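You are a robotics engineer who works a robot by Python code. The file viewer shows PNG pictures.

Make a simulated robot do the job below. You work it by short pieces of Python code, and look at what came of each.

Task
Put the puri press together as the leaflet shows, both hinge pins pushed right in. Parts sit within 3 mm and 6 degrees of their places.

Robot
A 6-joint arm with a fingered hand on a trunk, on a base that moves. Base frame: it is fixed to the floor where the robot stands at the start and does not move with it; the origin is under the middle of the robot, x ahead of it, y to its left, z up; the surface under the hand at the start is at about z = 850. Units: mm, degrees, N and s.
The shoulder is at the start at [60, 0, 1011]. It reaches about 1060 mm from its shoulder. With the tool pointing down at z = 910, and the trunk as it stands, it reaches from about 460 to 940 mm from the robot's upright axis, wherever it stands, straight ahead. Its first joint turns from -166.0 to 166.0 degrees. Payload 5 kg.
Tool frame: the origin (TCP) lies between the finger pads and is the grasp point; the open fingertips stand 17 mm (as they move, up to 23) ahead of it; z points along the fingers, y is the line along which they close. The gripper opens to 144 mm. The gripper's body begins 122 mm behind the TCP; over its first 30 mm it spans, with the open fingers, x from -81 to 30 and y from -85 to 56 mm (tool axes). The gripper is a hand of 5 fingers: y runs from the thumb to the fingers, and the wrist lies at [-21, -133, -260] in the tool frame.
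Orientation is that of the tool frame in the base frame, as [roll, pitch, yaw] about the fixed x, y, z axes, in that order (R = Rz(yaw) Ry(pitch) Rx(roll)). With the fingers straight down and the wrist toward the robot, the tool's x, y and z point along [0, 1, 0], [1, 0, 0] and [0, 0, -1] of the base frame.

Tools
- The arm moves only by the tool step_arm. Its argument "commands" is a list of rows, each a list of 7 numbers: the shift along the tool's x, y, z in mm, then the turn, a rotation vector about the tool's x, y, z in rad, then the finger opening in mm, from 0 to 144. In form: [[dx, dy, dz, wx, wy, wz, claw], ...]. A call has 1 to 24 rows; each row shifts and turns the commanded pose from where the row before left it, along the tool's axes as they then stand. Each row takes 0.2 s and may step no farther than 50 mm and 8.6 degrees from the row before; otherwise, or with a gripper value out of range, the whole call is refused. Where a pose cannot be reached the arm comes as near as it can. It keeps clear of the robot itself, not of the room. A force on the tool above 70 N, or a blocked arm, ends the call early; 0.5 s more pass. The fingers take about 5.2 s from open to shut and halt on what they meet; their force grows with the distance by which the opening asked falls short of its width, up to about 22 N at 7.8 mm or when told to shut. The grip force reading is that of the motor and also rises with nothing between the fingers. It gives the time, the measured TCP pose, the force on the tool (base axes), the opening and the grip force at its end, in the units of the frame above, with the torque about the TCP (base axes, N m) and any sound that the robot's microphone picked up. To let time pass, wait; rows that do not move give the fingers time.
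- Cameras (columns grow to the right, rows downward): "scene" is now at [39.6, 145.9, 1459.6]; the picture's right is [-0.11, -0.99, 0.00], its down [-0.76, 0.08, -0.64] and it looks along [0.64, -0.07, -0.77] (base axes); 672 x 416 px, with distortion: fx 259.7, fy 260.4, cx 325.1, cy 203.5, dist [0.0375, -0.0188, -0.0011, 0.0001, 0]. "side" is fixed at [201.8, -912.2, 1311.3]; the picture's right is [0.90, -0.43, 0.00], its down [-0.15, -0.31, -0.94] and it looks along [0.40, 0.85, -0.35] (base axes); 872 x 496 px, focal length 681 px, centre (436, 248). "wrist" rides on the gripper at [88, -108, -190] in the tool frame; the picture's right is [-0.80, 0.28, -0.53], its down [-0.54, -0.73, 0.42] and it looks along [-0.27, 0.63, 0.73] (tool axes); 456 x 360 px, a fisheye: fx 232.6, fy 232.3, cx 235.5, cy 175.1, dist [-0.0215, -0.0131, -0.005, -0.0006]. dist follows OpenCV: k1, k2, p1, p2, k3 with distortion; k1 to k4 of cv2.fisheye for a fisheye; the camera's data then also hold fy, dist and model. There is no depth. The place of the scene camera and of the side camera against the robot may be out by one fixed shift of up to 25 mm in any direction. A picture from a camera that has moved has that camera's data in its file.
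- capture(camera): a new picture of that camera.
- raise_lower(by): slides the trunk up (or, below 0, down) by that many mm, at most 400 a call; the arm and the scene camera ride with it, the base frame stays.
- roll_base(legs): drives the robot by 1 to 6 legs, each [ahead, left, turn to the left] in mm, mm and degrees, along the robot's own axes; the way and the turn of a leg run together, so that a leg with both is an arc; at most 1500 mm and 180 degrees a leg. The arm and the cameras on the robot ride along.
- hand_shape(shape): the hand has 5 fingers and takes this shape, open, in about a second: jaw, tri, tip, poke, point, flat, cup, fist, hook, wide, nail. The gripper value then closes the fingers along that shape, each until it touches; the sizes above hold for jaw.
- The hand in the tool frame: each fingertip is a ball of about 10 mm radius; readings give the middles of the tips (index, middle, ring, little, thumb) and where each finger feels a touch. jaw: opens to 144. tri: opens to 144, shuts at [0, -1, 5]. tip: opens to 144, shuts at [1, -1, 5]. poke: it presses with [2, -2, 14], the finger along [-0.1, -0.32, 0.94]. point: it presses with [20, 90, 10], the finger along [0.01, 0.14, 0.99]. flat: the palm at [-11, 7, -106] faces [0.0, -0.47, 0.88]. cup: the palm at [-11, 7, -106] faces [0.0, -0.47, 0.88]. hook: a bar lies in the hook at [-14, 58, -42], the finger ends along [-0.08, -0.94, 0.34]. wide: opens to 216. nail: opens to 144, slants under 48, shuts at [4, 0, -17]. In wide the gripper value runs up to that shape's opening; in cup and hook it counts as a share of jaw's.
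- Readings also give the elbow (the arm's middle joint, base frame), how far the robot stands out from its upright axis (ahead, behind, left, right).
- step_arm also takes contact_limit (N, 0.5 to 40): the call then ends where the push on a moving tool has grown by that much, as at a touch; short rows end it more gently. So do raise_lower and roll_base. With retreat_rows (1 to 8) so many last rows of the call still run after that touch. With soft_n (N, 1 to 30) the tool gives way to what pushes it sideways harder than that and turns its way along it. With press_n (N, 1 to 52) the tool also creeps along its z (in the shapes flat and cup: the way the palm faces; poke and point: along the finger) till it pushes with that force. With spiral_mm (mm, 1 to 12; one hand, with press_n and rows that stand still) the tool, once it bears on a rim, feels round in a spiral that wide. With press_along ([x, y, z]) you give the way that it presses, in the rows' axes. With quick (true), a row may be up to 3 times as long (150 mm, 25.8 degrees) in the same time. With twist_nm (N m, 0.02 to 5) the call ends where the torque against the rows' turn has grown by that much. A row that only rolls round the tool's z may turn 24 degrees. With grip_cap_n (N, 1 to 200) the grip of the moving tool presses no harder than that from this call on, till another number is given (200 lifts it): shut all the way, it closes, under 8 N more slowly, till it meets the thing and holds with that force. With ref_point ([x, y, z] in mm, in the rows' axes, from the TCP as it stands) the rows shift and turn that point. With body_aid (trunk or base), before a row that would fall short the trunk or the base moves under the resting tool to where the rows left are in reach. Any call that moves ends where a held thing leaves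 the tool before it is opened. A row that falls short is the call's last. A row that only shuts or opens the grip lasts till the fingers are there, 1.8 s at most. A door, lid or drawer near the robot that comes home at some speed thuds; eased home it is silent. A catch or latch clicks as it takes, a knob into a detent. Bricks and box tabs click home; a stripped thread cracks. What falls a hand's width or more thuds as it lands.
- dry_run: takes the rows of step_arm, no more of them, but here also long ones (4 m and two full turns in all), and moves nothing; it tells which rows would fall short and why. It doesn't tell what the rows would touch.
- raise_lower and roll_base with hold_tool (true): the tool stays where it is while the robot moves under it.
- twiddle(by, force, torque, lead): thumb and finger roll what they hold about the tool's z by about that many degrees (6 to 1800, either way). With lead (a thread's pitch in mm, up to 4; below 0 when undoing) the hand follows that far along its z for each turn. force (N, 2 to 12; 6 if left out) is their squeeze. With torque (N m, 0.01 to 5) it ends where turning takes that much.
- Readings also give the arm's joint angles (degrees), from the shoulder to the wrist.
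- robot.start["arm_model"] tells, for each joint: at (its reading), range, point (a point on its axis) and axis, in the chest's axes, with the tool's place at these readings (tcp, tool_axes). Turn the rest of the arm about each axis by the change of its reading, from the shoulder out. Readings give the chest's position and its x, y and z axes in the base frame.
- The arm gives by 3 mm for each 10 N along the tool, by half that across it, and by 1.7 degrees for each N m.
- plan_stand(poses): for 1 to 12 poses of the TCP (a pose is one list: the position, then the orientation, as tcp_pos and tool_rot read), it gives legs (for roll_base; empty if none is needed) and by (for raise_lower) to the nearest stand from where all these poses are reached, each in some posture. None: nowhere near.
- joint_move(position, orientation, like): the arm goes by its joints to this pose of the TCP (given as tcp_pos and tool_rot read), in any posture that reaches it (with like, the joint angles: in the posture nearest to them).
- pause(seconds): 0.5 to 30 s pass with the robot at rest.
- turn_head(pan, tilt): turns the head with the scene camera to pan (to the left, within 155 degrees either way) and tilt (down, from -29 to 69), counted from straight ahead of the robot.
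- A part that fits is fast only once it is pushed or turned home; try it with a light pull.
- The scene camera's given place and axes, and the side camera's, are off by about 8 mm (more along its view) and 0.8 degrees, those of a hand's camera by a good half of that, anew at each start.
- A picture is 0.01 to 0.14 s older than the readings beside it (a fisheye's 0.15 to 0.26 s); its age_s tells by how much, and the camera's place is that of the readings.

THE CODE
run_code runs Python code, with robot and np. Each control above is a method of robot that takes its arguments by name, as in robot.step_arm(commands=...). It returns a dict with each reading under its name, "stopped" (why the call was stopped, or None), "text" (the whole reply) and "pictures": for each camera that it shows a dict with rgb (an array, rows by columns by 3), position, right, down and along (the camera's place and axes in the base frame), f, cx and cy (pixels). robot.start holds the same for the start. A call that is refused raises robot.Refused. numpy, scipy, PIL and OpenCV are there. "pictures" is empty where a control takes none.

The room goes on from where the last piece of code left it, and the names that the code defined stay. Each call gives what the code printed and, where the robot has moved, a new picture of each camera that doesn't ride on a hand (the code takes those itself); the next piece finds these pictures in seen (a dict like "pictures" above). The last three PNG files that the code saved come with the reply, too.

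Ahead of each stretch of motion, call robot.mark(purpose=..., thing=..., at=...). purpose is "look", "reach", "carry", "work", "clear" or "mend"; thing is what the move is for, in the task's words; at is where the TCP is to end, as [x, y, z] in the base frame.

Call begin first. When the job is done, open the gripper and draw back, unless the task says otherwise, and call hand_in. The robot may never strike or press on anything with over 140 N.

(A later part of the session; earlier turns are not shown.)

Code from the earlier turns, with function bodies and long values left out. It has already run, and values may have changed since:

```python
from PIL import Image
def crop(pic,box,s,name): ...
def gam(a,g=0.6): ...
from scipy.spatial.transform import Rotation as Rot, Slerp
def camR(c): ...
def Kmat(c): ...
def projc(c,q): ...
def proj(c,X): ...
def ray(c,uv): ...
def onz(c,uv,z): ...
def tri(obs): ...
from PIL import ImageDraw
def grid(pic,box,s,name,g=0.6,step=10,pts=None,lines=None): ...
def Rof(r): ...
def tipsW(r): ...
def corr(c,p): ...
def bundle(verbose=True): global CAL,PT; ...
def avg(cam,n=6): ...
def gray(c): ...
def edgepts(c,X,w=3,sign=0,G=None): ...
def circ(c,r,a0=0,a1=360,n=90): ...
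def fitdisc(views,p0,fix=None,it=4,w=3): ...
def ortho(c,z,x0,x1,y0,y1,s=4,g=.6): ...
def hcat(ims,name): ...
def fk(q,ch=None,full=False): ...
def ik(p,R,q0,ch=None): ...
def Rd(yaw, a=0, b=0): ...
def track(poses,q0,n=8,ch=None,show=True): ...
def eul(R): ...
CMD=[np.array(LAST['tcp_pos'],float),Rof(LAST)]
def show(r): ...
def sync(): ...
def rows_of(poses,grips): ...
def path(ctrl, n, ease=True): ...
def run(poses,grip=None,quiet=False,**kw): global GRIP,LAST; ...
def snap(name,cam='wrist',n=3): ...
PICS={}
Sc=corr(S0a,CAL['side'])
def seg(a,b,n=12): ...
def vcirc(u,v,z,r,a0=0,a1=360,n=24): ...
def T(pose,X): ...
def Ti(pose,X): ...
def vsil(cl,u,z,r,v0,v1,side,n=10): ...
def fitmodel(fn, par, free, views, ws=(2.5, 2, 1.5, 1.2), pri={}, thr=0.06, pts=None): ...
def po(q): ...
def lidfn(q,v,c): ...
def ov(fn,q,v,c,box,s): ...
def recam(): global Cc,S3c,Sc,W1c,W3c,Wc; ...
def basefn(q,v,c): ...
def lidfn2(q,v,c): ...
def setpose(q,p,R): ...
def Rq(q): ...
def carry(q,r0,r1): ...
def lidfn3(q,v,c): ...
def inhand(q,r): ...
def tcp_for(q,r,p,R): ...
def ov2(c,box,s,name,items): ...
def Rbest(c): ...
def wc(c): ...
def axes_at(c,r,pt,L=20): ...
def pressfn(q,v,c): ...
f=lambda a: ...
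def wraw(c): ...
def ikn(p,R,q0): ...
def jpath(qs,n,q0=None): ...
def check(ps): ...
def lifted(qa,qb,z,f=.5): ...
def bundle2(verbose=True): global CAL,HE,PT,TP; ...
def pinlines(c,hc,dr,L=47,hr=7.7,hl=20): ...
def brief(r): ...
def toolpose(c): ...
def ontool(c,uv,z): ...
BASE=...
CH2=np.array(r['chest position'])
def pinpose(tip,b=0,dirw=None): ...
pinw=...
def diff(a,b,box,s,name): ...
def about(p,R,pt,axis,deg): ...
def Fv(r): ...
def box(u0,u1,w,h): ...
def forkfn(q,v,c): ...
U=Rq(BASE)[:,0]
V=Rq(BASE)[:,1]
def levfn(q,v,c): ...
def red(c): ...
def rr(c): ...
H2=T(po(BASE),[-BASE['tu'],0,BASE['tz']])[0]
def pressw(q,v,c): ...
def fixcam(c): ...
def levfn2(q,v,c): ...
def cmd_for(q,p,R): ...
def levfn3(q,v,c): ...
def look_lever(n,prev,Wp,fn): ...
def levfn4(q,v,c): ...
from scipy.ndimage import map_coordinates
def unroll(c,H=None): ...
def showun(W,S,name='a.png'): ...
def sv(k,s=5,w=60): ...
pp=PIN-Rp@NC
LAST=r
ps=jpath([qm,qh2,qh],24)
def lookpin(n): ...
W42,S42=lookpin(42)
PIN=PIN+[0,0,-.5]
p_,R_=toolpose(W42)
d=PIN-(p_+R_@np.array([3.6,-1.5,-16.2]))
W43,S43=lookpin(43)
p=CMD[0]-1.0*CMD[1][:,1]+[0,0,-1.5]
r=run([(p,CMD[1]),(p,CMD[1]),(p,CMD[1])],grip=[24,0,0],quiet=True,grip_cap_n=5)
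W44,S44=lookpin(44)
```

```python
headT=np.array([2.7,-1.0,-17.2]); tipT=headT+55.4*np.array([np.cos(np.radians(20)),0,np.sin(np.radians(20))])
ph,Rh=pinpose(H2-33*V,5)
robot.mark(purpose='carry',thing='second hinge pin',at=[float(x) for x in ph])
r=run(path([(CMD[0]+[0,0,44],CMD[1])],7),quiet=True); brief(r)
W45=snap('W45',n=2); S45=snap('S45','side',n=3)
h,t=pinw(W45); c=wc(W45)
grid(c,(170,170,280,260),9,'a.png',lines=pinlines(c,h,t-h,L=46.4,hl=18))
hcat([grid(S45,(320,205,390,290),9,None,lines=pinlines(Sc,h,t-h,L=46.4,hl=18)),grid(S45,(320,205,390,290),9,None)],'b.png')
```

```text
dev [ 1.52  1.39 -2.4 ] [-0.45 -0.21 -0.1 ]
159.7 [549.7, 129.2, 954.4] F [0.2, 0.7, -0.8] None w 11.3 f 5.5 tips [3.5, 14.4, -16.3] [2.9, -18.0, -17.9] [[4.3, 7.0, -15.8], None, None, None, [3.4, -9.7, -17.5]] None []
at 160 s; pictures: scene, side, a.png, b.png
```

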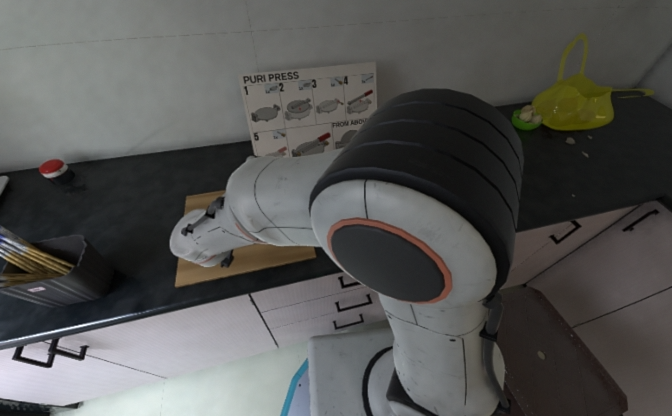

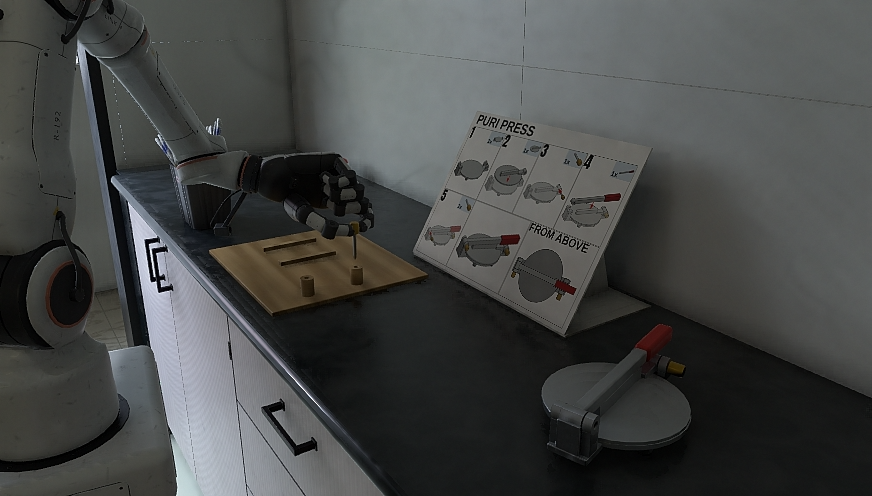

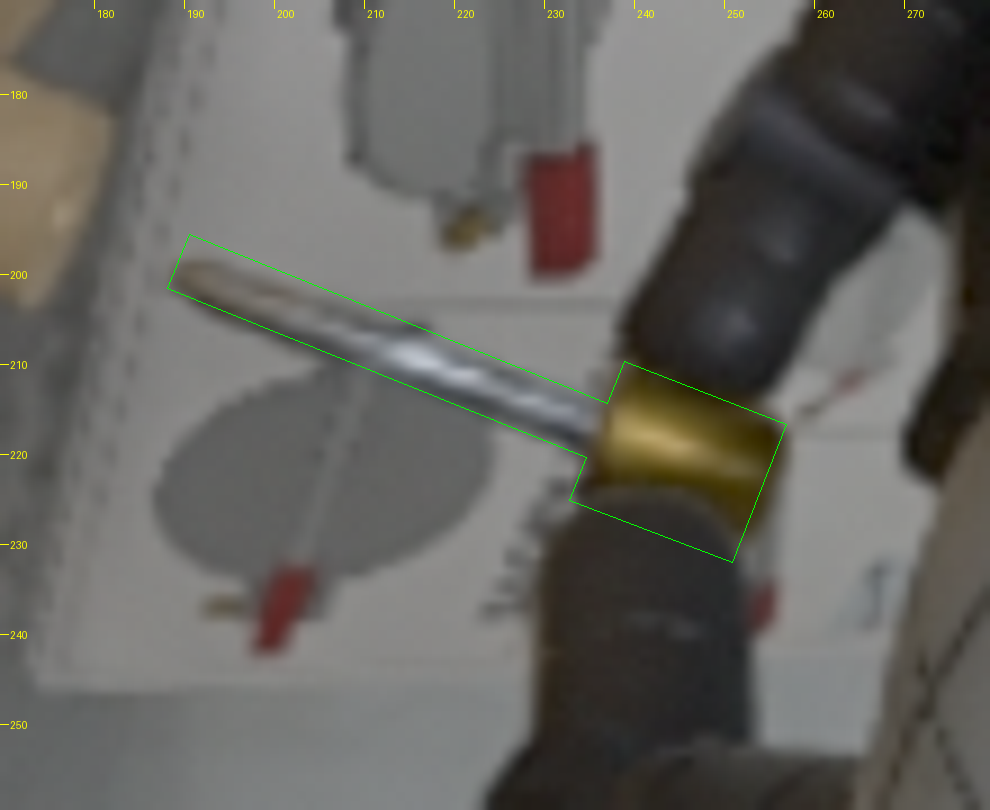

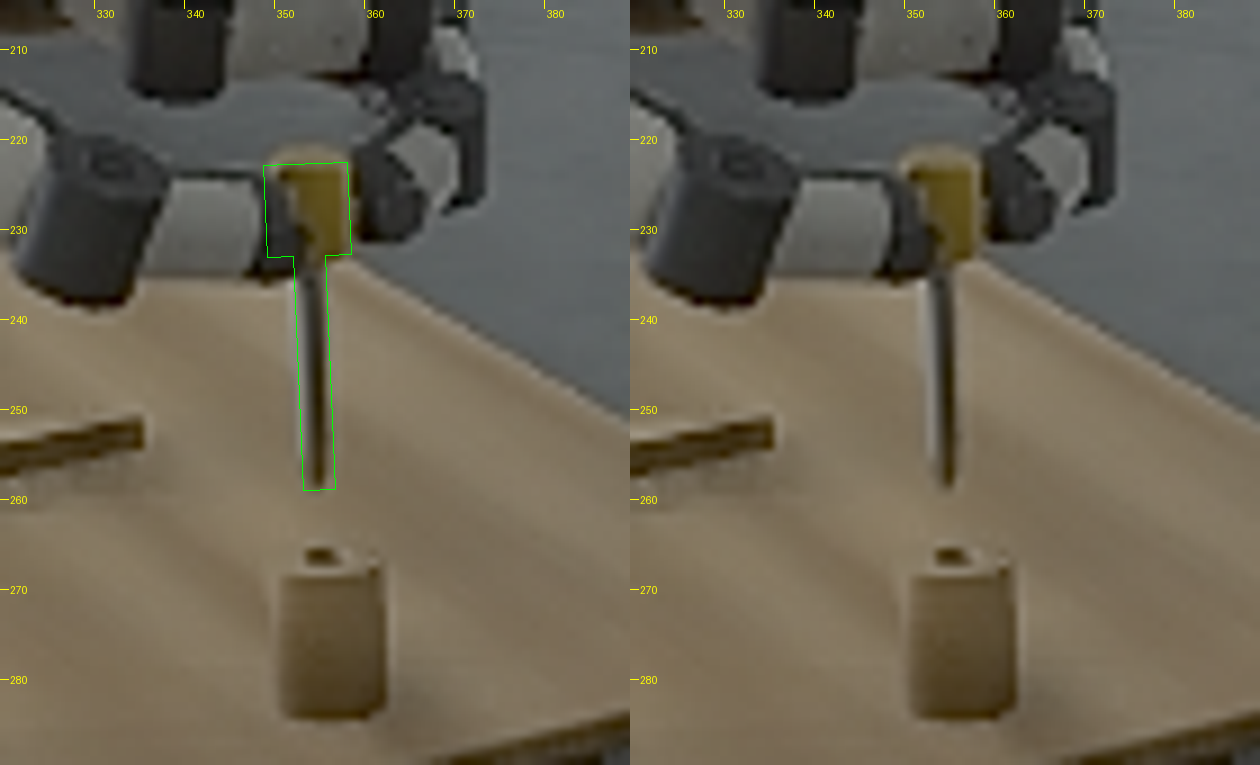

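```python
tipT=tipT+[-0.15,-1.36,0.4]; headT=headT+[0,0,0.5]
B2=5
ph,Rh=pinpose(H2-36*V+[0,0,3],B2)
qa=ikn(CMD[0],CMD[1],LAST['joint angles']); qa2=ikn(CMD[0]+[0,-10,40],CMD[1],qa)
qh=ikn(ph,Rh,[51,62,0,38,9,110,-110]); qh2=ikn(ph+[0,0,80]-3*V,Rh,qh)
print(qa,qh2,qh,ph)
m1=lifted(qa2,qh2,1000,.33); m2=lifted(qa2,qh2,990,.66); print(fk(m1,CH2)[0],fk(m2,CH2)[0])
ps=jpath([qa2,m1,m2,qh2,qh],24); check(ps)
q=qa
for p,R in ps:
    q2=ikn(p,R,q); print(Ti(po(BASE),[p+R@tipT])[0].round(),(p+R@tipT).round(),(q2-q).round()); q=q2
print(robot.dry_run(commands=rows_of(ps,[0]*24))['text'][:300])
```

```text
[ -55.14   14.1     0.    123.73 -110.49   86.26   33.18] [  51.61   61.92    0.     25.98    4.72  120.42 -107.04] [  51.55   59.92    0.     40.72   11.17  107.35 -109.2 ] [ 634.57 -478.89  891.68]
[ 574.58  -73.49 1000.  ] [ 627.38 -215.98  990.  ]
max step 41.1674827558674 9.843436355689938
[552. 114. 977.] [-177.   70.  115.] minz 951 leaflet plane 142
[564.  64. 997.] [-162.   68.  119.] minz 985 leaflet plane 147
[ 571.    1. 1003.] [-142.   61.  122.] minz 979 leaflet plane 137
[573. -51. 999.] [-130.   49.  119.] minz 962 leaflet plane 123
[581. -96. 993.] [-124.   33.  112.] minz 944 leaflet plane 110
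[ 599. -142.  987.] [-124.   15.  105.] minz 931 leaflet plane 97
[ 621. -198.  981.] [-130.   -2.  101.] minz 925 leaflet plane 90
[ 640. -265.  974.] [-141.  -15.  102.] minz 925 leaflet plane 89
[ 650. -341.  967.] [-156.  -23.  107.] minz 932 leaflet plane 84
[ 646. -421.  956.] [-173.  -23.  113.] minz 935 leaflet plane 94
[ 637. -475.  920.] [176. -20. 116.] minz 901 leaflet plane 99
[ 635. -479.  892.] [175. -20. 116.] minz 871 leaflet plane 89
[ 82. 510.  40.] [540. 139. 912.] [ 0. -1.  0. -0.  0.  0. -1.]
[ 80. 498.  53.] [543. 128. 925.] [ 1. -1.  0. -1.  2.  1. -3.]
[ 76. 477.  65.] [548. 107. 937.] [ 3. -0.  0. -3.  3.  1. -5.]
[ 67. 450.  74.] [552.  79. 946.] [ 4.  1.  0. -4.  4.  2. -7.]
[ 56. 422.  80.] [554.  48. 952.] [ 5.  2.  0. -5.  5.  3. -8.]
[ 44. 398.  82.] [554.  22. 954.] [ 5.  2.  0. -5.  5.  3. -8.]
[ 33. 378.  84.] [553.  -1. 956.] [ 5.  2.  0. -6.  5.  3. -8.]
[ 25. 360.  86.] [553. -21. 958.] [ 6.  3.  0. -6.  6.  3. -8.]
[ 19. 344.  88.] [555. -38. 960.] [ 6.  3.  0. -6.  6.  3. -8.]
[ 17. 327.  91.] [560. -54. 963.] [ 6.  3.  0. -7.  6.  3. -8.]
[ 18. 307.  96.] [570. -71. 968.] [ 6.  3.  0. -7.  6.  3. -8.]
[ 21. 284. 101.] [582. -91. 973.] [ 6.  4.  0. -7.  6.  3. -8.]
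[ 22. 256. 107.] [ 596. -116.  979.] [ 6.  4.  0. -6.  6.  3. -8.]
[ 21. 225. 111.] [ 608. -145.  983.] [ 6.  3.  0. -6.  6.  2. -7.]
[ 16. 190. 114.] [ 618. -178.  986.] [ 6.  3.  0. -5.  7.  1. -7.]
[  7. 154. 116.] [ 626. -214.  988.] [ 6.  3.  0. -5.  7.  1. -7.]
[ -6. 117. 116.] [ 630. -253.  988.] [ 6.  3.  0. -4.  7.  0. -6.]
[-22.  80. 115.] [ 632. -293.  987.] [ 5.  3.  0. -4.  7. -0. -6.]
[-42.  44. 112.] [ 629. -334.  984.] [ 5.  3.  0. -3.  7. -1. -5.]
[-65.  10. 103.] [ 624. -375.  975.] [ 5.  2.  0. -2.  7. -2. -5.]
[-86. -18.  88.] [ 617. -409.  960.] [ 4.  2.  0.  0.  6. -3. -5.]
[-99. -34.  65.] [ 613. -429.  937.] [ 2.  1.  0.  3.  5. -4. -3.]
[-103.  -37.   44.] [ 610. -434.  916.] [ 1. -0.  0.  3.  3. -4. -1.]
[-103.  -36.   36.] [ 610. -433.  908.] [ 0. -0.  0.  1.  1. -1. -0.]
every row is in reach
fingertips at the last pose, as now bent (base frame): [[647.0, -474.0, 910.0], [641.0, -517.0, 964.0], [648.0, -542.0, 965.0], [655.0, -558.0, 966.0], [619.0, -488.0, 909.0]]
at 160 s; pictures: scene, side
```

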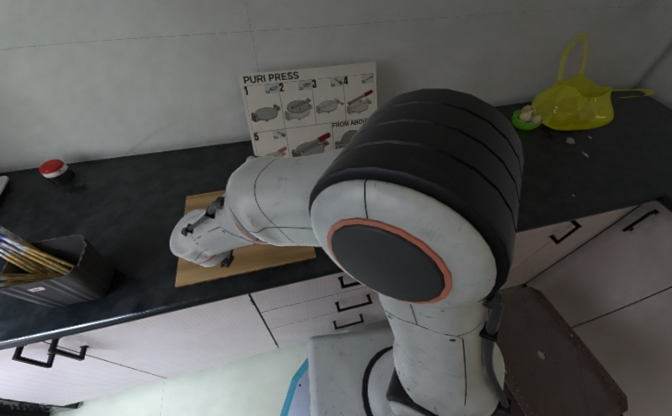

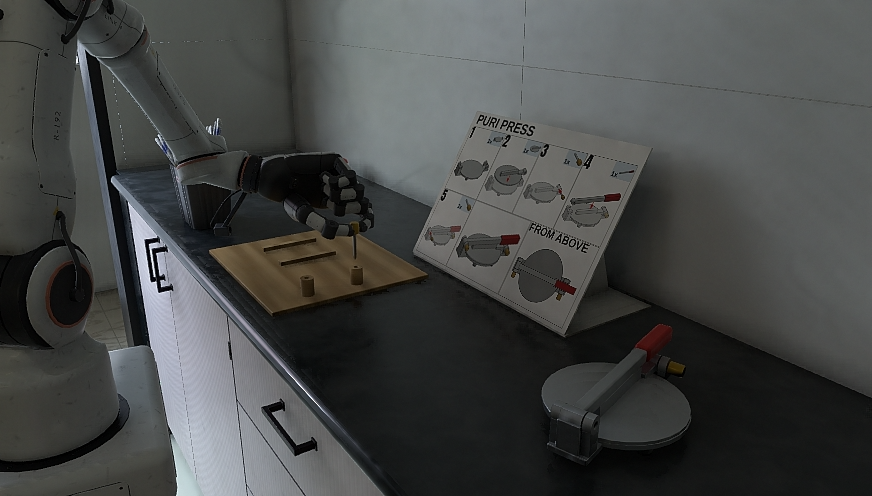

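```python
p0,R0=CMD[0].copy(),CMD[1].copy()
def Rmix(f,roll=0): 
    R=Rot.from_rotvec(f*Rot.from_matrix(Rh@R0.T).as_rotvec()).as_matrix()@R0
    return Rot.from_rotvec(np.radians(roll)*-V).as_matrix()@R
for roll in (0,20):
    ps=path([(p0+[0,-5,35],R0),([585,-150,1000],Rmix(.55,roll)),(ph+[0,0,85]-5*V,Rh),(ph,Rh)],24); check(ps)
    q=qa
    for p,R in ps:
        q2=ikn(p,R,q); print(Ti(po(BASE),[p+R@tipT])[0].round(),q2.round(),(q2-q).round()); q=q2
```

```text
max step 39.16982116913991 6.021219145249623
[549. 121. 969.] [180.  69. 115.] minz 944 leaflet plane 141
[553.  89. 984.] [179.  64. 115.] minz 977 leaflet plane 148
[560.  33. 993.] [179.  54. 114.] minz 983 leaflet plane 152
[569. -33. 996.] [178.  42. 114.] minz 983 leaflet plane 154
[ 579. -102.  997.] [177.  30. 114.] minz 981 leaflet plane 154
[ 589. -174.  996.] [177.  19. 115.] minz 977 leaflet plane 154
[ 600. -248.  993.] [176.   9. 115.] minz 973 leaflet plane 152
[ 612. -324.  988.] [176.  -1. 115.] minz 968 leaflet plane 150
[ 624. -400.  975.] [175. -10. 116.] minz 955 leaflet plane 139
[ 632. -458.  945.] [175. -17. 116.] minz 925 leaflet plane 117
[ 635. -478.  907.] [175. -20. 116.] minz 887 leaflet plane 96
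[ 635. -479.  892.] [175. -20. 116.] minz 871 leaflet plane 89
[ 83. 512.  36.] [ -55.   14.    0.  124. -110.   86.   33.] [ 0. -1.  0.  0.  0. -0. -0.]
[ 81. 507.  45.] [ -54.   11.    0.  124. -110.   85.   32.] [ 1. -2.  0.  1.  1. -1. -1.]
[ 77. 497.  54.] [ -53.    8.    0.  126. -108.   82.   32.] [ 2. -4.  0.  2.  2. -3.  0.]
[ 71. 481.  62.] [ -50.    3.    0.  128. -106.   77.   33.] [ 3. -5.  0.  2.  2. -5.  1.]
[ 63. 461.  69.] [ -45.   -2.    0.  131. -102.   69.   33.] [ 4. -5.  0.  3.  4. -7.  1.]
[ 53. 436.  76.] [-39.  -8.   0. 133. -97.  60.  33.] [  6.  -6.   0.   2.   5. -10.  -0.]
[ 43. 409.  81.] [-31. -13.   0. 135. -89.  48.  30.] [  8.  -5.   0.   2.   8. -12.  -3.]
[ 33. 381.  86.] [-21. -17.   0. 135. -77.  36.  23.] [  9.  -4.   0.   0.  12. -12.  -7.]
[ 22. 352.  91.] [-11. -18.   0. 134. -56.  26.   6.] [ 10.  -2.   0.  -1.  21. -10. -17.]
[ 12. 322.  96.] [ -0. -18.   0. 132. -23.  22. -27.] [ 10.   1.   0.  -2.  33.  -5. -32.]
[  1. 290. 100.] [  9. -15.   0. 128.   8.  25. -60.] [ 10.   3.   0.  -3.  31.   4. -34.]
[-10. 257. 103.] [ 18. -11.   0. 124.  23.  33. -81.] [  9.   4.   0.  -5.  15.   8. -20.]
[-21. 224. 107.] [ 25.  -5.   0. 118.  28.  43. -92.] [  7.   5.   0.  -6.   5.   9. -11.]
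[-32. 189. 110.] [ 31.   1.   0. 111.  29.  52. -98.] [ 6.  6.  0. -7.  1.  9. -6.]
[-44. 153. 112.] [  36.    8.    0.  104.   27.   61. -102.] [ 5.  7.  0. -8. -1.  9. -4.]
[-55. 116. 114.] [  41.   15.    0.   95.   25.   70. -105.] [ 4.  8.  0. -9. -2.  9. -2.]
[-67.  79. 114.] [  44.   24.    0.   84.   22.   79. -106.] [  3.   8.   0. -10.  -3.   9.  -2.]
[-78.  42. 110.] [  47.   33.    0.   73.   18.   88. -107.] [  3.   9.   0. -12.  -3.   9.  -1.]
[-88.   9. 101.] [  49.   42.    0.   61.   15.   97. -108.] [  2.   9.   0. -12.  -3.   9.  -1.]
[-96. -16.  87.] [  50.   50.    0.   50.   12.  104. -108.] [  1.   8.   0. -11.  -3.   7.  -0.]
[-101.  -30.   68.] [  51.   56.    0.   42.   11.  108. -108.] [ 1.  6.  0. -7. -2.  4. -0.]
[-103.  -35.   51.] [  51.   59.    0.   40.   10.  109. -109.] [ 0.  3.  0. -2. -0.  1. -0.]
[-103.  -36.   40.] [  52.   60.    0.   40.   11.  108. -109.] [ 0.  1.  0.  0.  0. -1. -0.]
[-103.  -36.   36.] [  52.   60.    0.   41.   11.  107. -109.] [ 0.  0.  0.  0.  0. -0. -0.]
max step 38.8860416322681 6.4551813102207065
[549. 121. 969.] [179.  69. 114.] minz 944 leaflet plane 141
[553.  89. 984.] [174.  64. 111.] minz 974 leaflet plane 149
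[560.  35. 993.] [168.  54. 107.] minz 976 leaflet plane 156
[569. -30. 996.] [163.  41. 106.] minz 972 leaflet plane 160
[578. -99. 997.] [161.  30. 107.] minz 967 leaflet plane 162
[ 589. -172.  996.] [161.  19. 109.] minz 963 leaflet plane 161
[ 600. -248.  993.] [163.   8. 112.] minz 960 leaflet plane 158
[ 612. -324.  988.] [167.  -1. 114.] minz 958 leaflet plane 153
[ 624. -400.  975.] [171. -10. 115.] minz 950 leaflet plane 144
[ 632. -458.  946.] [174. -17. 116.] minz 924 leaflet plane 119
[ 635. -478.  907.] [175. -20. 116.] minz 887 leaflet plane 97
[ 635. -479.  892.] [175. -20. 116.] minz 871 leaflet plane 89
[ 83. 512.  37.] [ -55.   14.    0.  124. -110.   86.   33.] [ 0. -1.  0.  0.  0. -0. -0.]
[ 81. 507.  45.] [ -54.   11.    0.  125. -110.   85.   33.] [ 1. -2.  0.  1.  0. -1. -0.]
[ 77. 497.  54.] [ -53.    8.    0.  127. -109.   82.   34.] [ 2. -4.  0.  2.  1. -3.  1.]
[ 72. 481.  62.] [ -50.    3.    0.  130. -108.   77.   36.] [ 3. -5.  0.  3.  1. -5.  3.]
[ 66. 462.  69.] [ -46.   -3.    0.  134. -107.   69.   40.] [ 4. -6.  0.  4.  1. -7.  4.]
[ 58. 437.  76.] [ -39.  -10.    0.  138. -106.   59.   44.] [  6.  -7.   0.   4.   1. -10.   4.]
[ 49. 411.  81.] [ -31.  -17.    0.  142. -105.   46.   50.] [  9.  -7.   0.   4.   1. -13.   5.]
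[ 40. 383.  86.] [ -20.  -22.    0.  144. -104.   31.   55.] [ 11.  -5.   0.   2.   1. -15.   6.]
[ 30. 355.  91.] [  -8.  -24.    0.  144. -104.   14.   62.] [ 12.  -2.   0.   1.  -0. -17.   7.]
[ 19. 324.  95.] [  4. -24.   0. 143. -81.  -3.  46.] [ 12.   1.   0.  -1.  23. -17. -16.]
[  8. 292. 100.] [ 15. -20.   0. 140. -94. -19.  66.] [ 11.   3.   0.  -3. -13. -15.  20.]
[ -4. 259. 104.] [ 25. -15.   0. 134. -96. -32.  73.] [  9.   5.   0.  -5.  -1. -13.   7.]
[-16. 224. 107.] [ 32.  -9.   0. 128. -97. -43.  80.] [  7.   6.   0.  -7.  -2. -11.   7.]
[-29. 189. 110.] [  37.   -1.    0.  120. -100.  -52.   87.] [ 5.  7.  0. -8. -2. -9.  7.]
[-41. 153. 112.] [  41.    6.    0.  111. -102.  -61.   95.] [ 4.  7.  0. -9. -2. -9.  8.]
[-53. 116. 114.] [  44.   14.    0.  101. -104.  -69.  103.] [  3.   8.   0. -10.  -2.  -8.   8.]
[-65.  79. 114.] [  47.   22.    0.   89. -105.  -77.  111.] [  2.   8.   0. -11.  -1.  -9.   8.]
[-77.  42. 110.] [  48.   31.    0.   77. -105.  -87.  120.] [  2.   9.   0. -13.   0.  -9.   9.]
[-88.   9. 101.] [  50.   41.    0.   63. -104.  -96.  129.] [  1.   9.   0. -13.   1.  -9.   9.]
[-96. -15.  87.] [  51.   49.    0.   51. -102. -103.  136.] [  1.   9.   0. -12.   2.  -7.   7.]
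[-101.  -30.   69.] [  51.   56.    0.   43. -100. -108.  140.] [ 1.  7.  0. -8.  2. -5.  4.]
[-102.  -35.   52.] [  52.   59.    0.   40. -100. -109.  141.] [ 0.  3.  0. -3.  0. -1.  1.]
[-103.  -36.   40.] [  52.   60.    0.   40. -100. -108.  140.] [ 0.  1.  0.  0. -0.  1. -1.]
[-103.  -36.   36.] [  52.   60.    0.   41. -100. -107.  139.] [-0.  0.  0.  0. -0.  0. -1.]
at 160 s; pictures: none, as the robot has not moved
```

```python
ps=path([(p0+[0,-5,35],Rmix(.02)),([585,-20,1000],Rmix(.42,-30)),([620,-250,995],Rmix(.8,-20)),(ph+[0,0,85]-5*V,Rh),(ph,Rh)],24); check(ps)
q=qa
for p,R in ps:
    q2=ikn(p,R,q); print(Ti(po(BASE),[p+R@tipT])[0].round(),q2.round(),(q2-q).round()); q=q2
print(robot.dry_run(commands=rows_of(ps,[0]*24))['text'][:100])
```

```text
max step 42.22643761378426 7.982958148716615
[549. 123. 970.] [-178.   69.  116.] minz 949 leaflet plane 140
[555.  98. 987.] [-170.   62.  123.] minz 975 leaflet plane 145
[566.  56. 996.] [-159.   50.  129.] minz 972 leaflet plane 142
[579.  -3. 998.] [-154.   35.  130.] minz 965 leaflet plane 138
[593. -74. 998.] [-154.   23.  126.] minz 961 leaflet plane 132
[ 605. -150.  997.] [-159.   12.  121.] minz 961 leaflet plane 128
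[ 615. -229.  994.] [-164.    2.  117.] minz 963 leaflet plane 126
[ 624. -312.  990.] [-170.   -6.  115.] minz 964 leaflet plane 127
[ 630. -395.  982.] [-177.  -13.  115.] minz 964 leaflet plane 128
[ 634. -459.  952.] [177. -18. 116.] minz 933 leaflet plane 117
[ 635. -479.  908.] [175. -20. 116.] minz 888 leaflet plane 97
[ 635. -479.  892.] [175. -20. 116.] minz 871 leaflet plane 89
[ 83. 512.  37.] [ -55.   13.    0.  124. -110.   86.   33.] [ 0. -1.  0.  0.  0. -0. -1.]
[ 81. 509.  47.] [ -54.   11.    0.  124. -108.   85.   31.] [ 1. -2.  0.  0.  2. -1. -2.]
[ 78. 502.  57.] [ -52.    8.    0.  124. -105.   81.   28.] [ 2. -3.  0. -0.  4. -3. -3.]
[ 73. 490.  66.] [-49.   5.   0. 123. -99.  77.  24.] [ 3. -3.  0. -1.  6. -5. -4.]
[ 66. 475.  74.] [-45.   2.   0. 121. -90.  71.  18.] [ 4. -3.  0. -1.  8. -5. -6.]
[ 59. 456.  81.] [-39.   0.   0. 119. -79.  66.   8.] [  6.  -2.   0.  -3.  11.  -5. -10.]
[ 51. 433.  87.] [-32.  -0.   0. 115. -67.  63.  -4.] [  7.  -1.   0.  -4.  12.  -3. -12.]
[ 42. 407.  94.] [-24.  -0.   0. 112. -55.  61. -16.] [  8.   0.   0.  -3.  12.  -2. -12.]
[ 34. 377.  99.] [-16.   1.   0. 109. -44.  61. -28.] [  8.   1.   0.  -3.  11.  -1. -12.]
[ 25. 344. 104.] [ -8.   2.   0. 106. -34.  61. -39.] [  8.   1.   0.  -3.  10.   0. -11.]
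[ 17. 309. 109.] [  0.   4.   0. 103. -25.  62. -49.] [  8.   2.   0.  -3.   9.   1. -10.]
[  8. 274. 113.] [  8.   6.   0. 100. -16.  64. -58.] [ 8.  2.  0. -3.  8.  2. -9.]
[ -2. 237. 116.] [ 15.   9.   0.  96.  -9.  67. -67.] [ 7.  3.  0. -4.  7.  3. -9.]
[-13. 200. 119.] [ 22.  13.   0.  91.  -3.  71. -75.] [ 7.  4.  0. -5.  6.  4. -8.]
[-26. 161. 121.] [ 28.  18.   0.  86.   1.  76. -83.] [ 6.  5.  0. -5.  4.  5. -7.]
[-39. 122. 122.] [ 34.  23.   0.  80.   4.  82. -89.] [ 6.  6.  0. -6.  3.  6. -7.]
[-54.  82. 122.] [ 39.  30.   0.  72.   7.  89. -95.] [ 5.  6.  0. -8.  2.  7. -6.]
[-69.  43. 120.] [  44.   37.    0.   63.    8.   96. -100.] [ 5.  7.  0. -9.  1.  7. -5.]
[-84.   7. 111.] [  47.   45.    0.   53.    8.  103. -104.] [  4.   8.   0. -10.   1.   7.  -4.]
[-94. -18.  95.] [  50.   53.    0.   44.    9.  108. -106.] [ 2.  7.  0. -9.  0.  5. -2.]
[-100.  -32.   72.] [  51.   57.    0.   40.    9.  110. -108.] [ 1.  5.  0. -5.  1.  2. -1.]
[-102.  -36.   53.] [  51.   59.    0.   39.   10.  109. -109.] [ 0.  2.  0. -0.  1. -1. -1.]
[-103.  -36.   40.] [  52.   60.    0.   40.   11.  108. -109.] [ 0.  0.  0.  1.  1. -1. -0.]
[-103.  -36.   36.] [  52.   60.    0.   41.   11.  107. -109.] [ 0.  0.  0.  0.  0. -1. -0.]
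every row is in reach
fingertips at the last pose, as now bent (base frame): [[647.0, -474.0, 910.0]
at 160 s; pictures: scene, side
```

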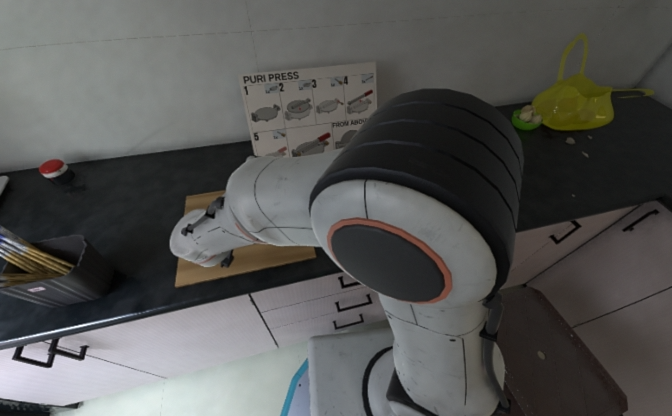

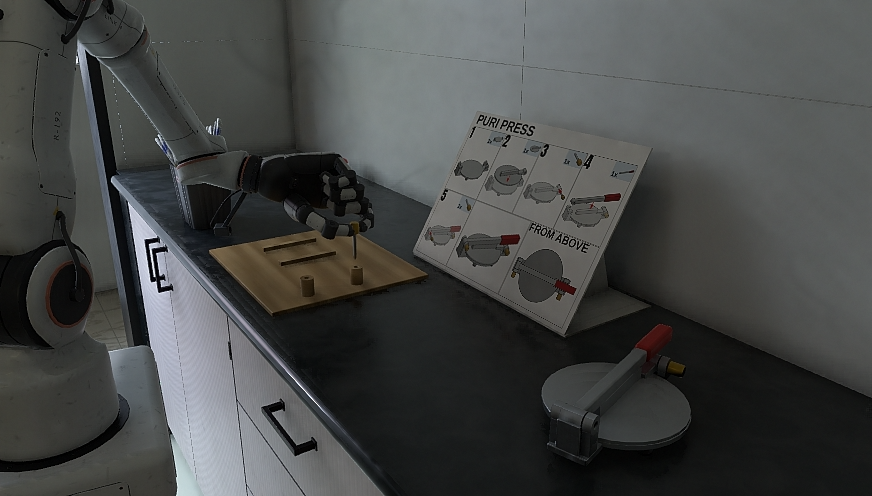

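```python
robot.mark(purpose='carry',thing='second hinge pin',at=[float(x) for x in ph])
r=run(ps,quiet=True); brief(r); print(r['joint angles'])
def look2(n,wbox=(135,165,275,250),sbox=(560,385,690,470)):
    W=snap('W%d'%n,n=2); S=snap('S%d'%n,'side',n=2); c=wc(W); h,t=pinw(W)
    print('tip,head in base',Ti(po(BASE),[t,h]), 'H2',Ti(po(BASE),[H2]))
    ax=[H2+v*V for v in np.linspace(-110,30,20)]
    grid(c,wbox,10,'a.png',lines=pinlines(c,h,t-h,L=46.4,hl=18)+[proj(c,X) for X in basefn(BASE,'all',c)])
    grid(S,sbox,11,'b.png',pts=proj(Sc,[h,t]),lines=[proj(Sc,ax)])
    ims=[]
    for cc in (c,corr(S,CAL['side'])):
        nn=np.cross(V,H2-cc['position']); nn/=np.linalg.norm(nn); nn*=np.sign(nn[2]); print('n',nn@U,nn[2])
        vs=np.arange(-105,35,.1); ts=np.arange(20,-20.01,-.1)
        uv=np.array(proj(cc,(H2+vs[None,:,None]*V+ts[:,None,None]*nn).reshape(-1,3)))
        I=np.stack([map_coordinates(cc['rgb'][...,k].astype(float),[uv[:,1],uv[:,0]],order=3).reshape(len(ts),len(vs)) for k in range(3)],-1)
        im=Image.fromarray((np.clip(I/np.percentile(I,99),0,1)**.6*255).astype(np.uint8)); d=ImageDraw.Draw(im)
        for v in range(-100,35,10):
            x=(v+105)*10; d.text((x,2),str(v),fill='yellow')
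            for t_ in (-9.5,0,9.5): y=(20-t_)*10; d.line([x-4,y,x+4,y],fill='red')
        ims.append(np.array(im))
    Image.fromarray(np.vstack(ims)).save('c.png')
    return W,S
W46,S46=look2(46)
```

```text
dev [0.33 2.19 1.22] [-0.46 -0.42 -0.1 ]
165.4 [634.9, -476.7, 892.9] F [0.6, -0.8, -1.1] None w 11.3 f 5.2 tips [3.5, 14.4, -16.3] [4.6, -18.8, -18.1] [[4.9, 5.6, -16.4], None, None, None, [4.2, -9.3, -17.6]] None []
[51.5, 58.2, 0.0, 43.4, 12.2, 105.5, -109.5]
tip,head in base [[-102.23  -35.55   37.27]
 [-102.29  -90.79   37.75]] H2 [[-102.94   -0.     33.11]]
n 0.8352126678192243 0.5499270856343537
n 0.5828933236643776 0.8125486897580323
at 165 s; pictures: scene, side, a.png, b.png, c.png
```

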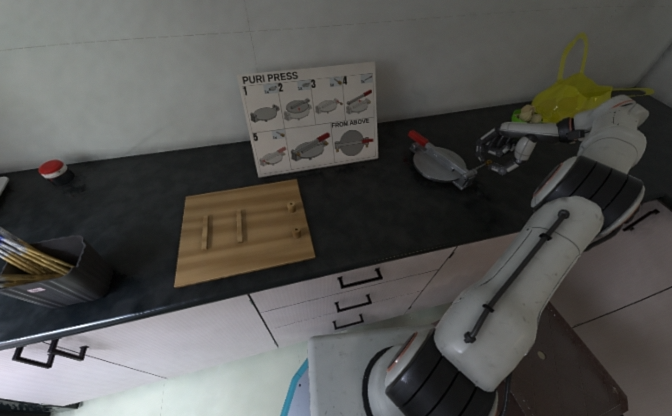

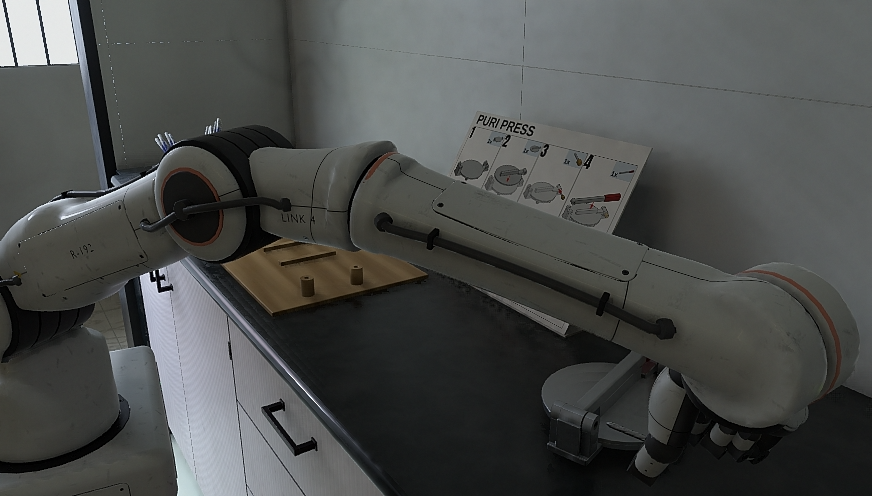

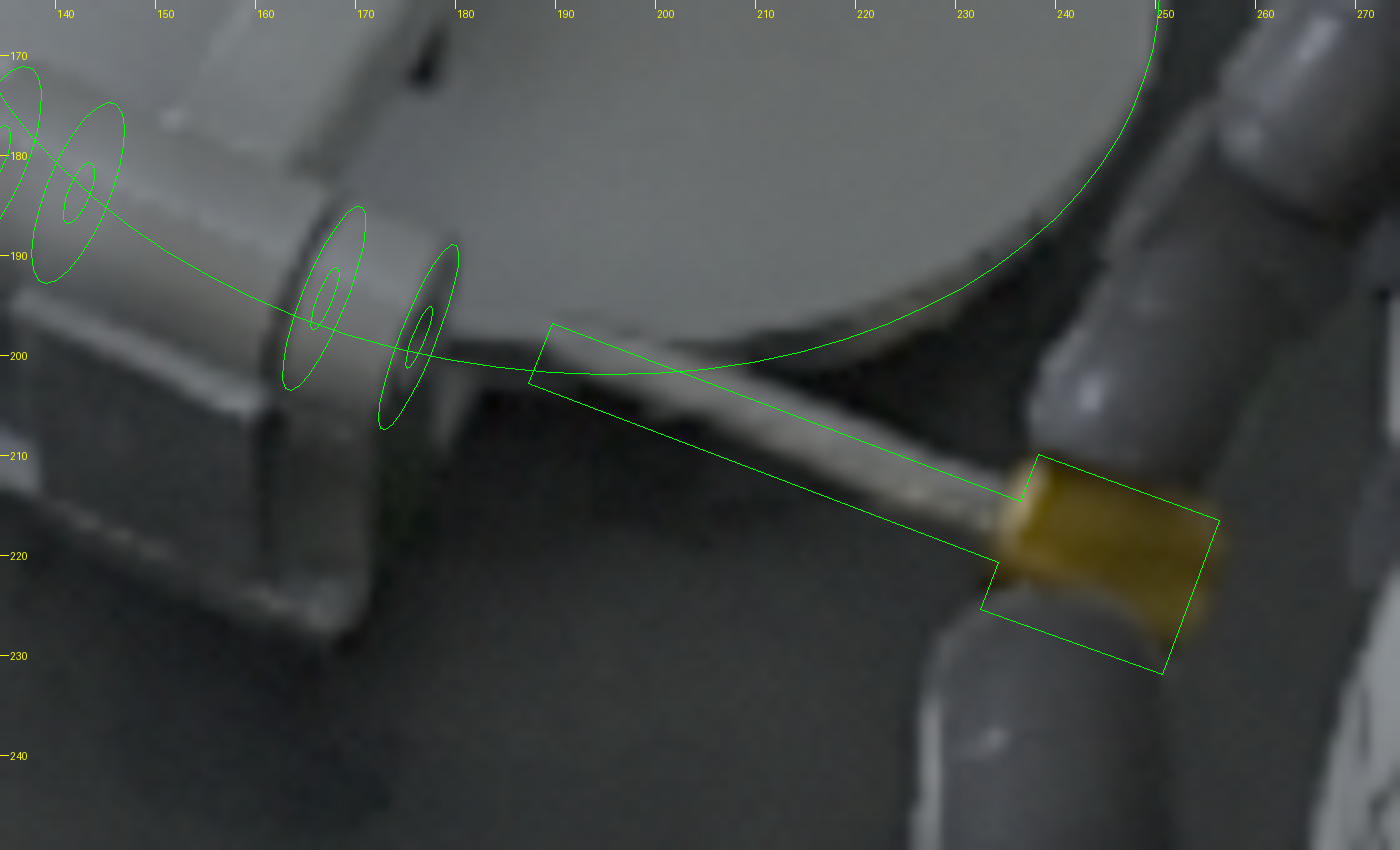

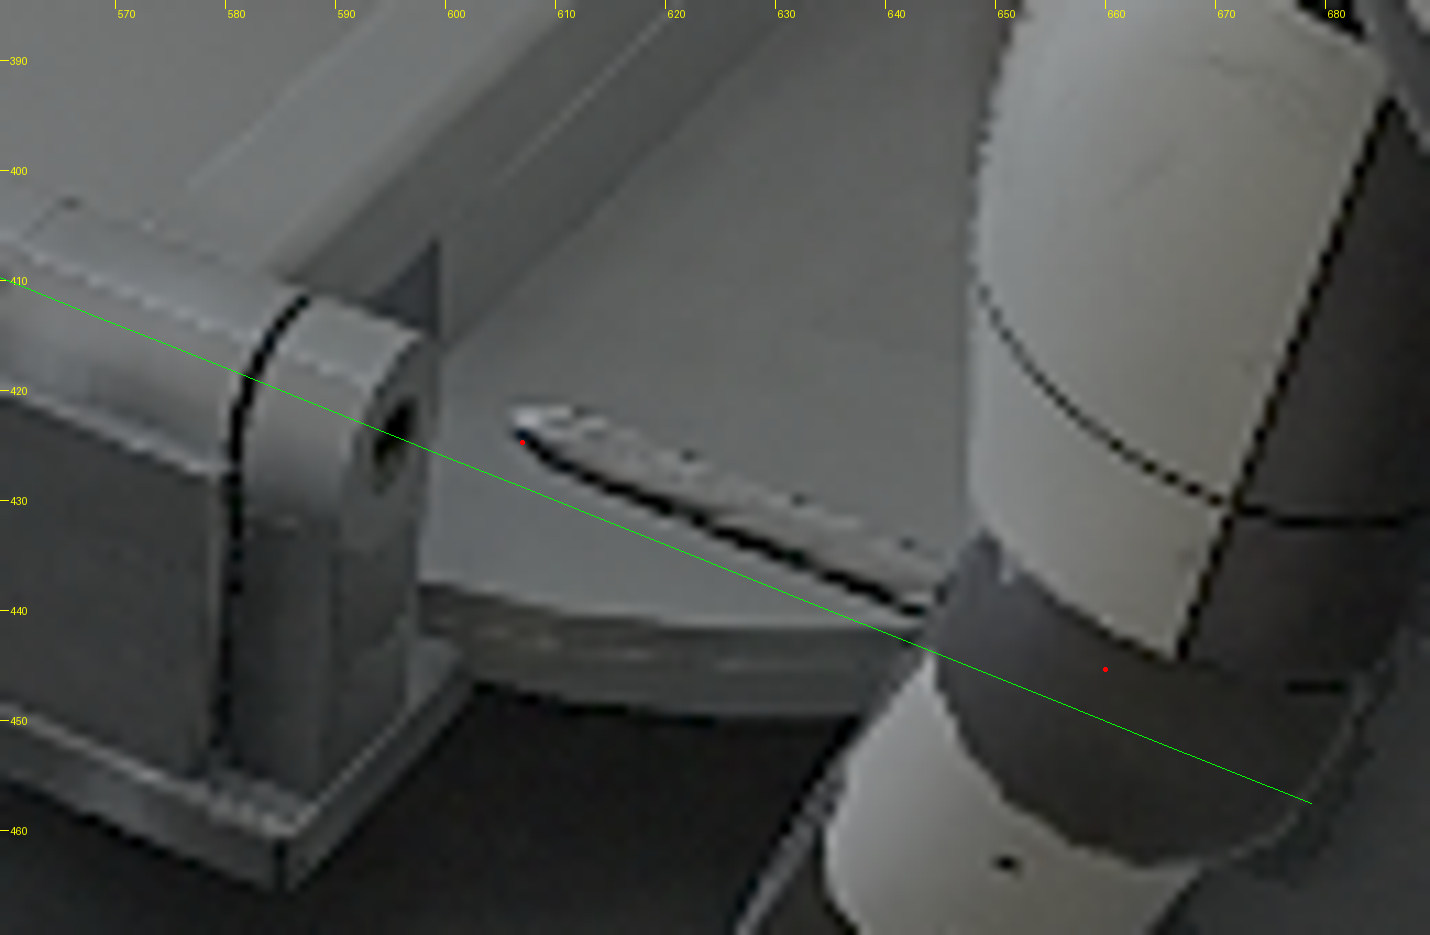

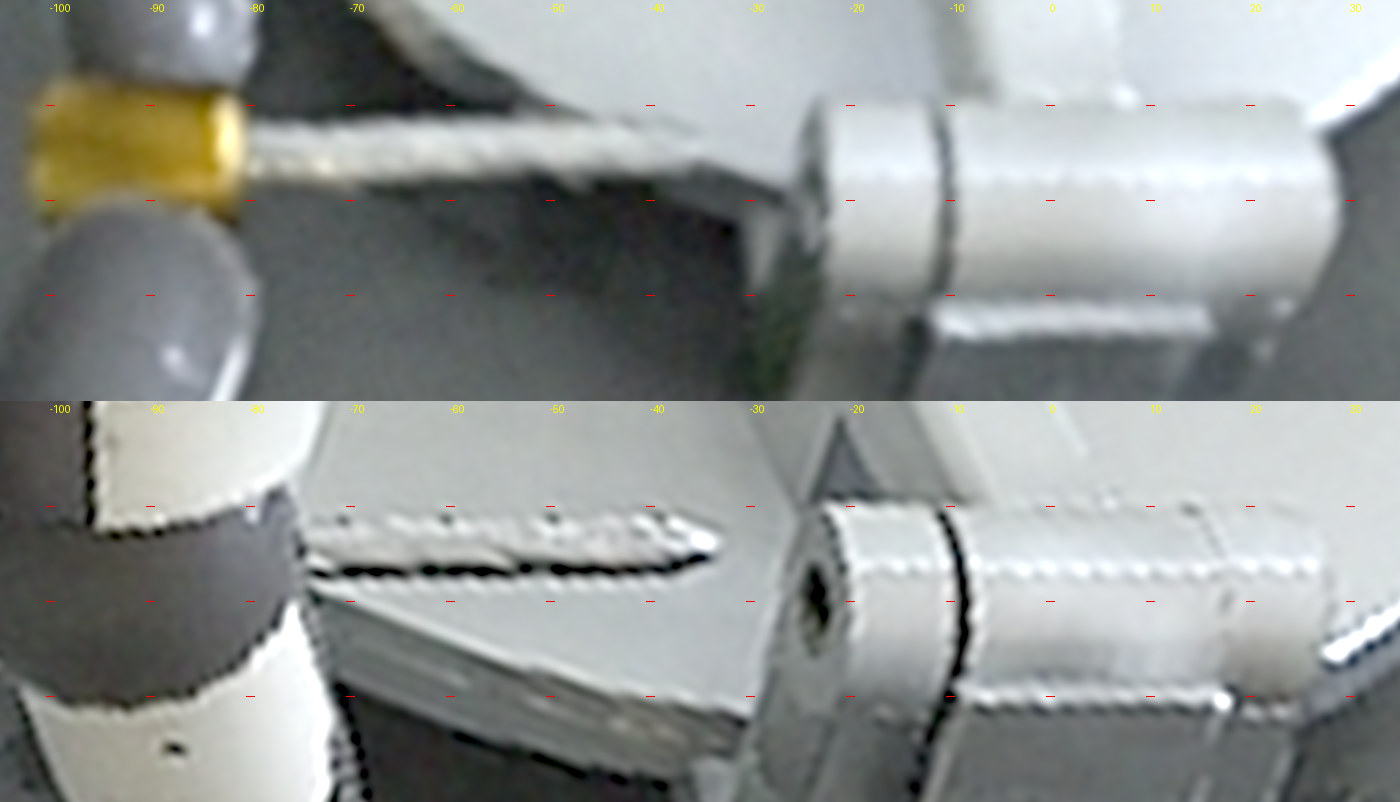

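```python
tipw=H2-35*V+2.9*U+[0,0,4.7]
p1,R1=about(CMD[0],CMD[1],tipw,[0,0,1],1.1); p1=p1-2.9*U-[0,0,4.7]
ps=path([(p1+1.5*V,R1),(p1+8*V,R1)],4,ease=False)+[(p1+s*V,R1) for s in np.arange(10.5,31,2.5)]
robot.mark(purpose='work',thing='second hinge pin',at=[float(x) for x in p1+58*V])
r=run(ps,quiet=True,contact_limit=2.8); brief(r); print(Fv(r))
W47,S47=look2(47)
```

```text
dev [ 0.87  1.42 -0.68] [-0.37 -0.38 -0.1 ]
168.5 [620.5, -450.8, 886.3] F [0.0, 0.7, -0.5] None w 11.2 f 5.0 tips [3.5, 14.4, -16.3] [4.6, -18.8, -18.1] [[4.0, 6.1, -16.2], None, None, None, [4.3, -9.3, -17.2]] None []
[ 0.3  0.6 -0.5]
tip,head in base [[-105.07   -5.73   30.58]
 [-104.1   -60.96   31.04]] H2 [[-102.94   -0.     33.11]]
n 0.8202537266437894 0.5719998460899929
n 0.5828933236643776 0.8125486897580323
at 169 s; pictures: scene, side, a.png, b.png, c.png
```

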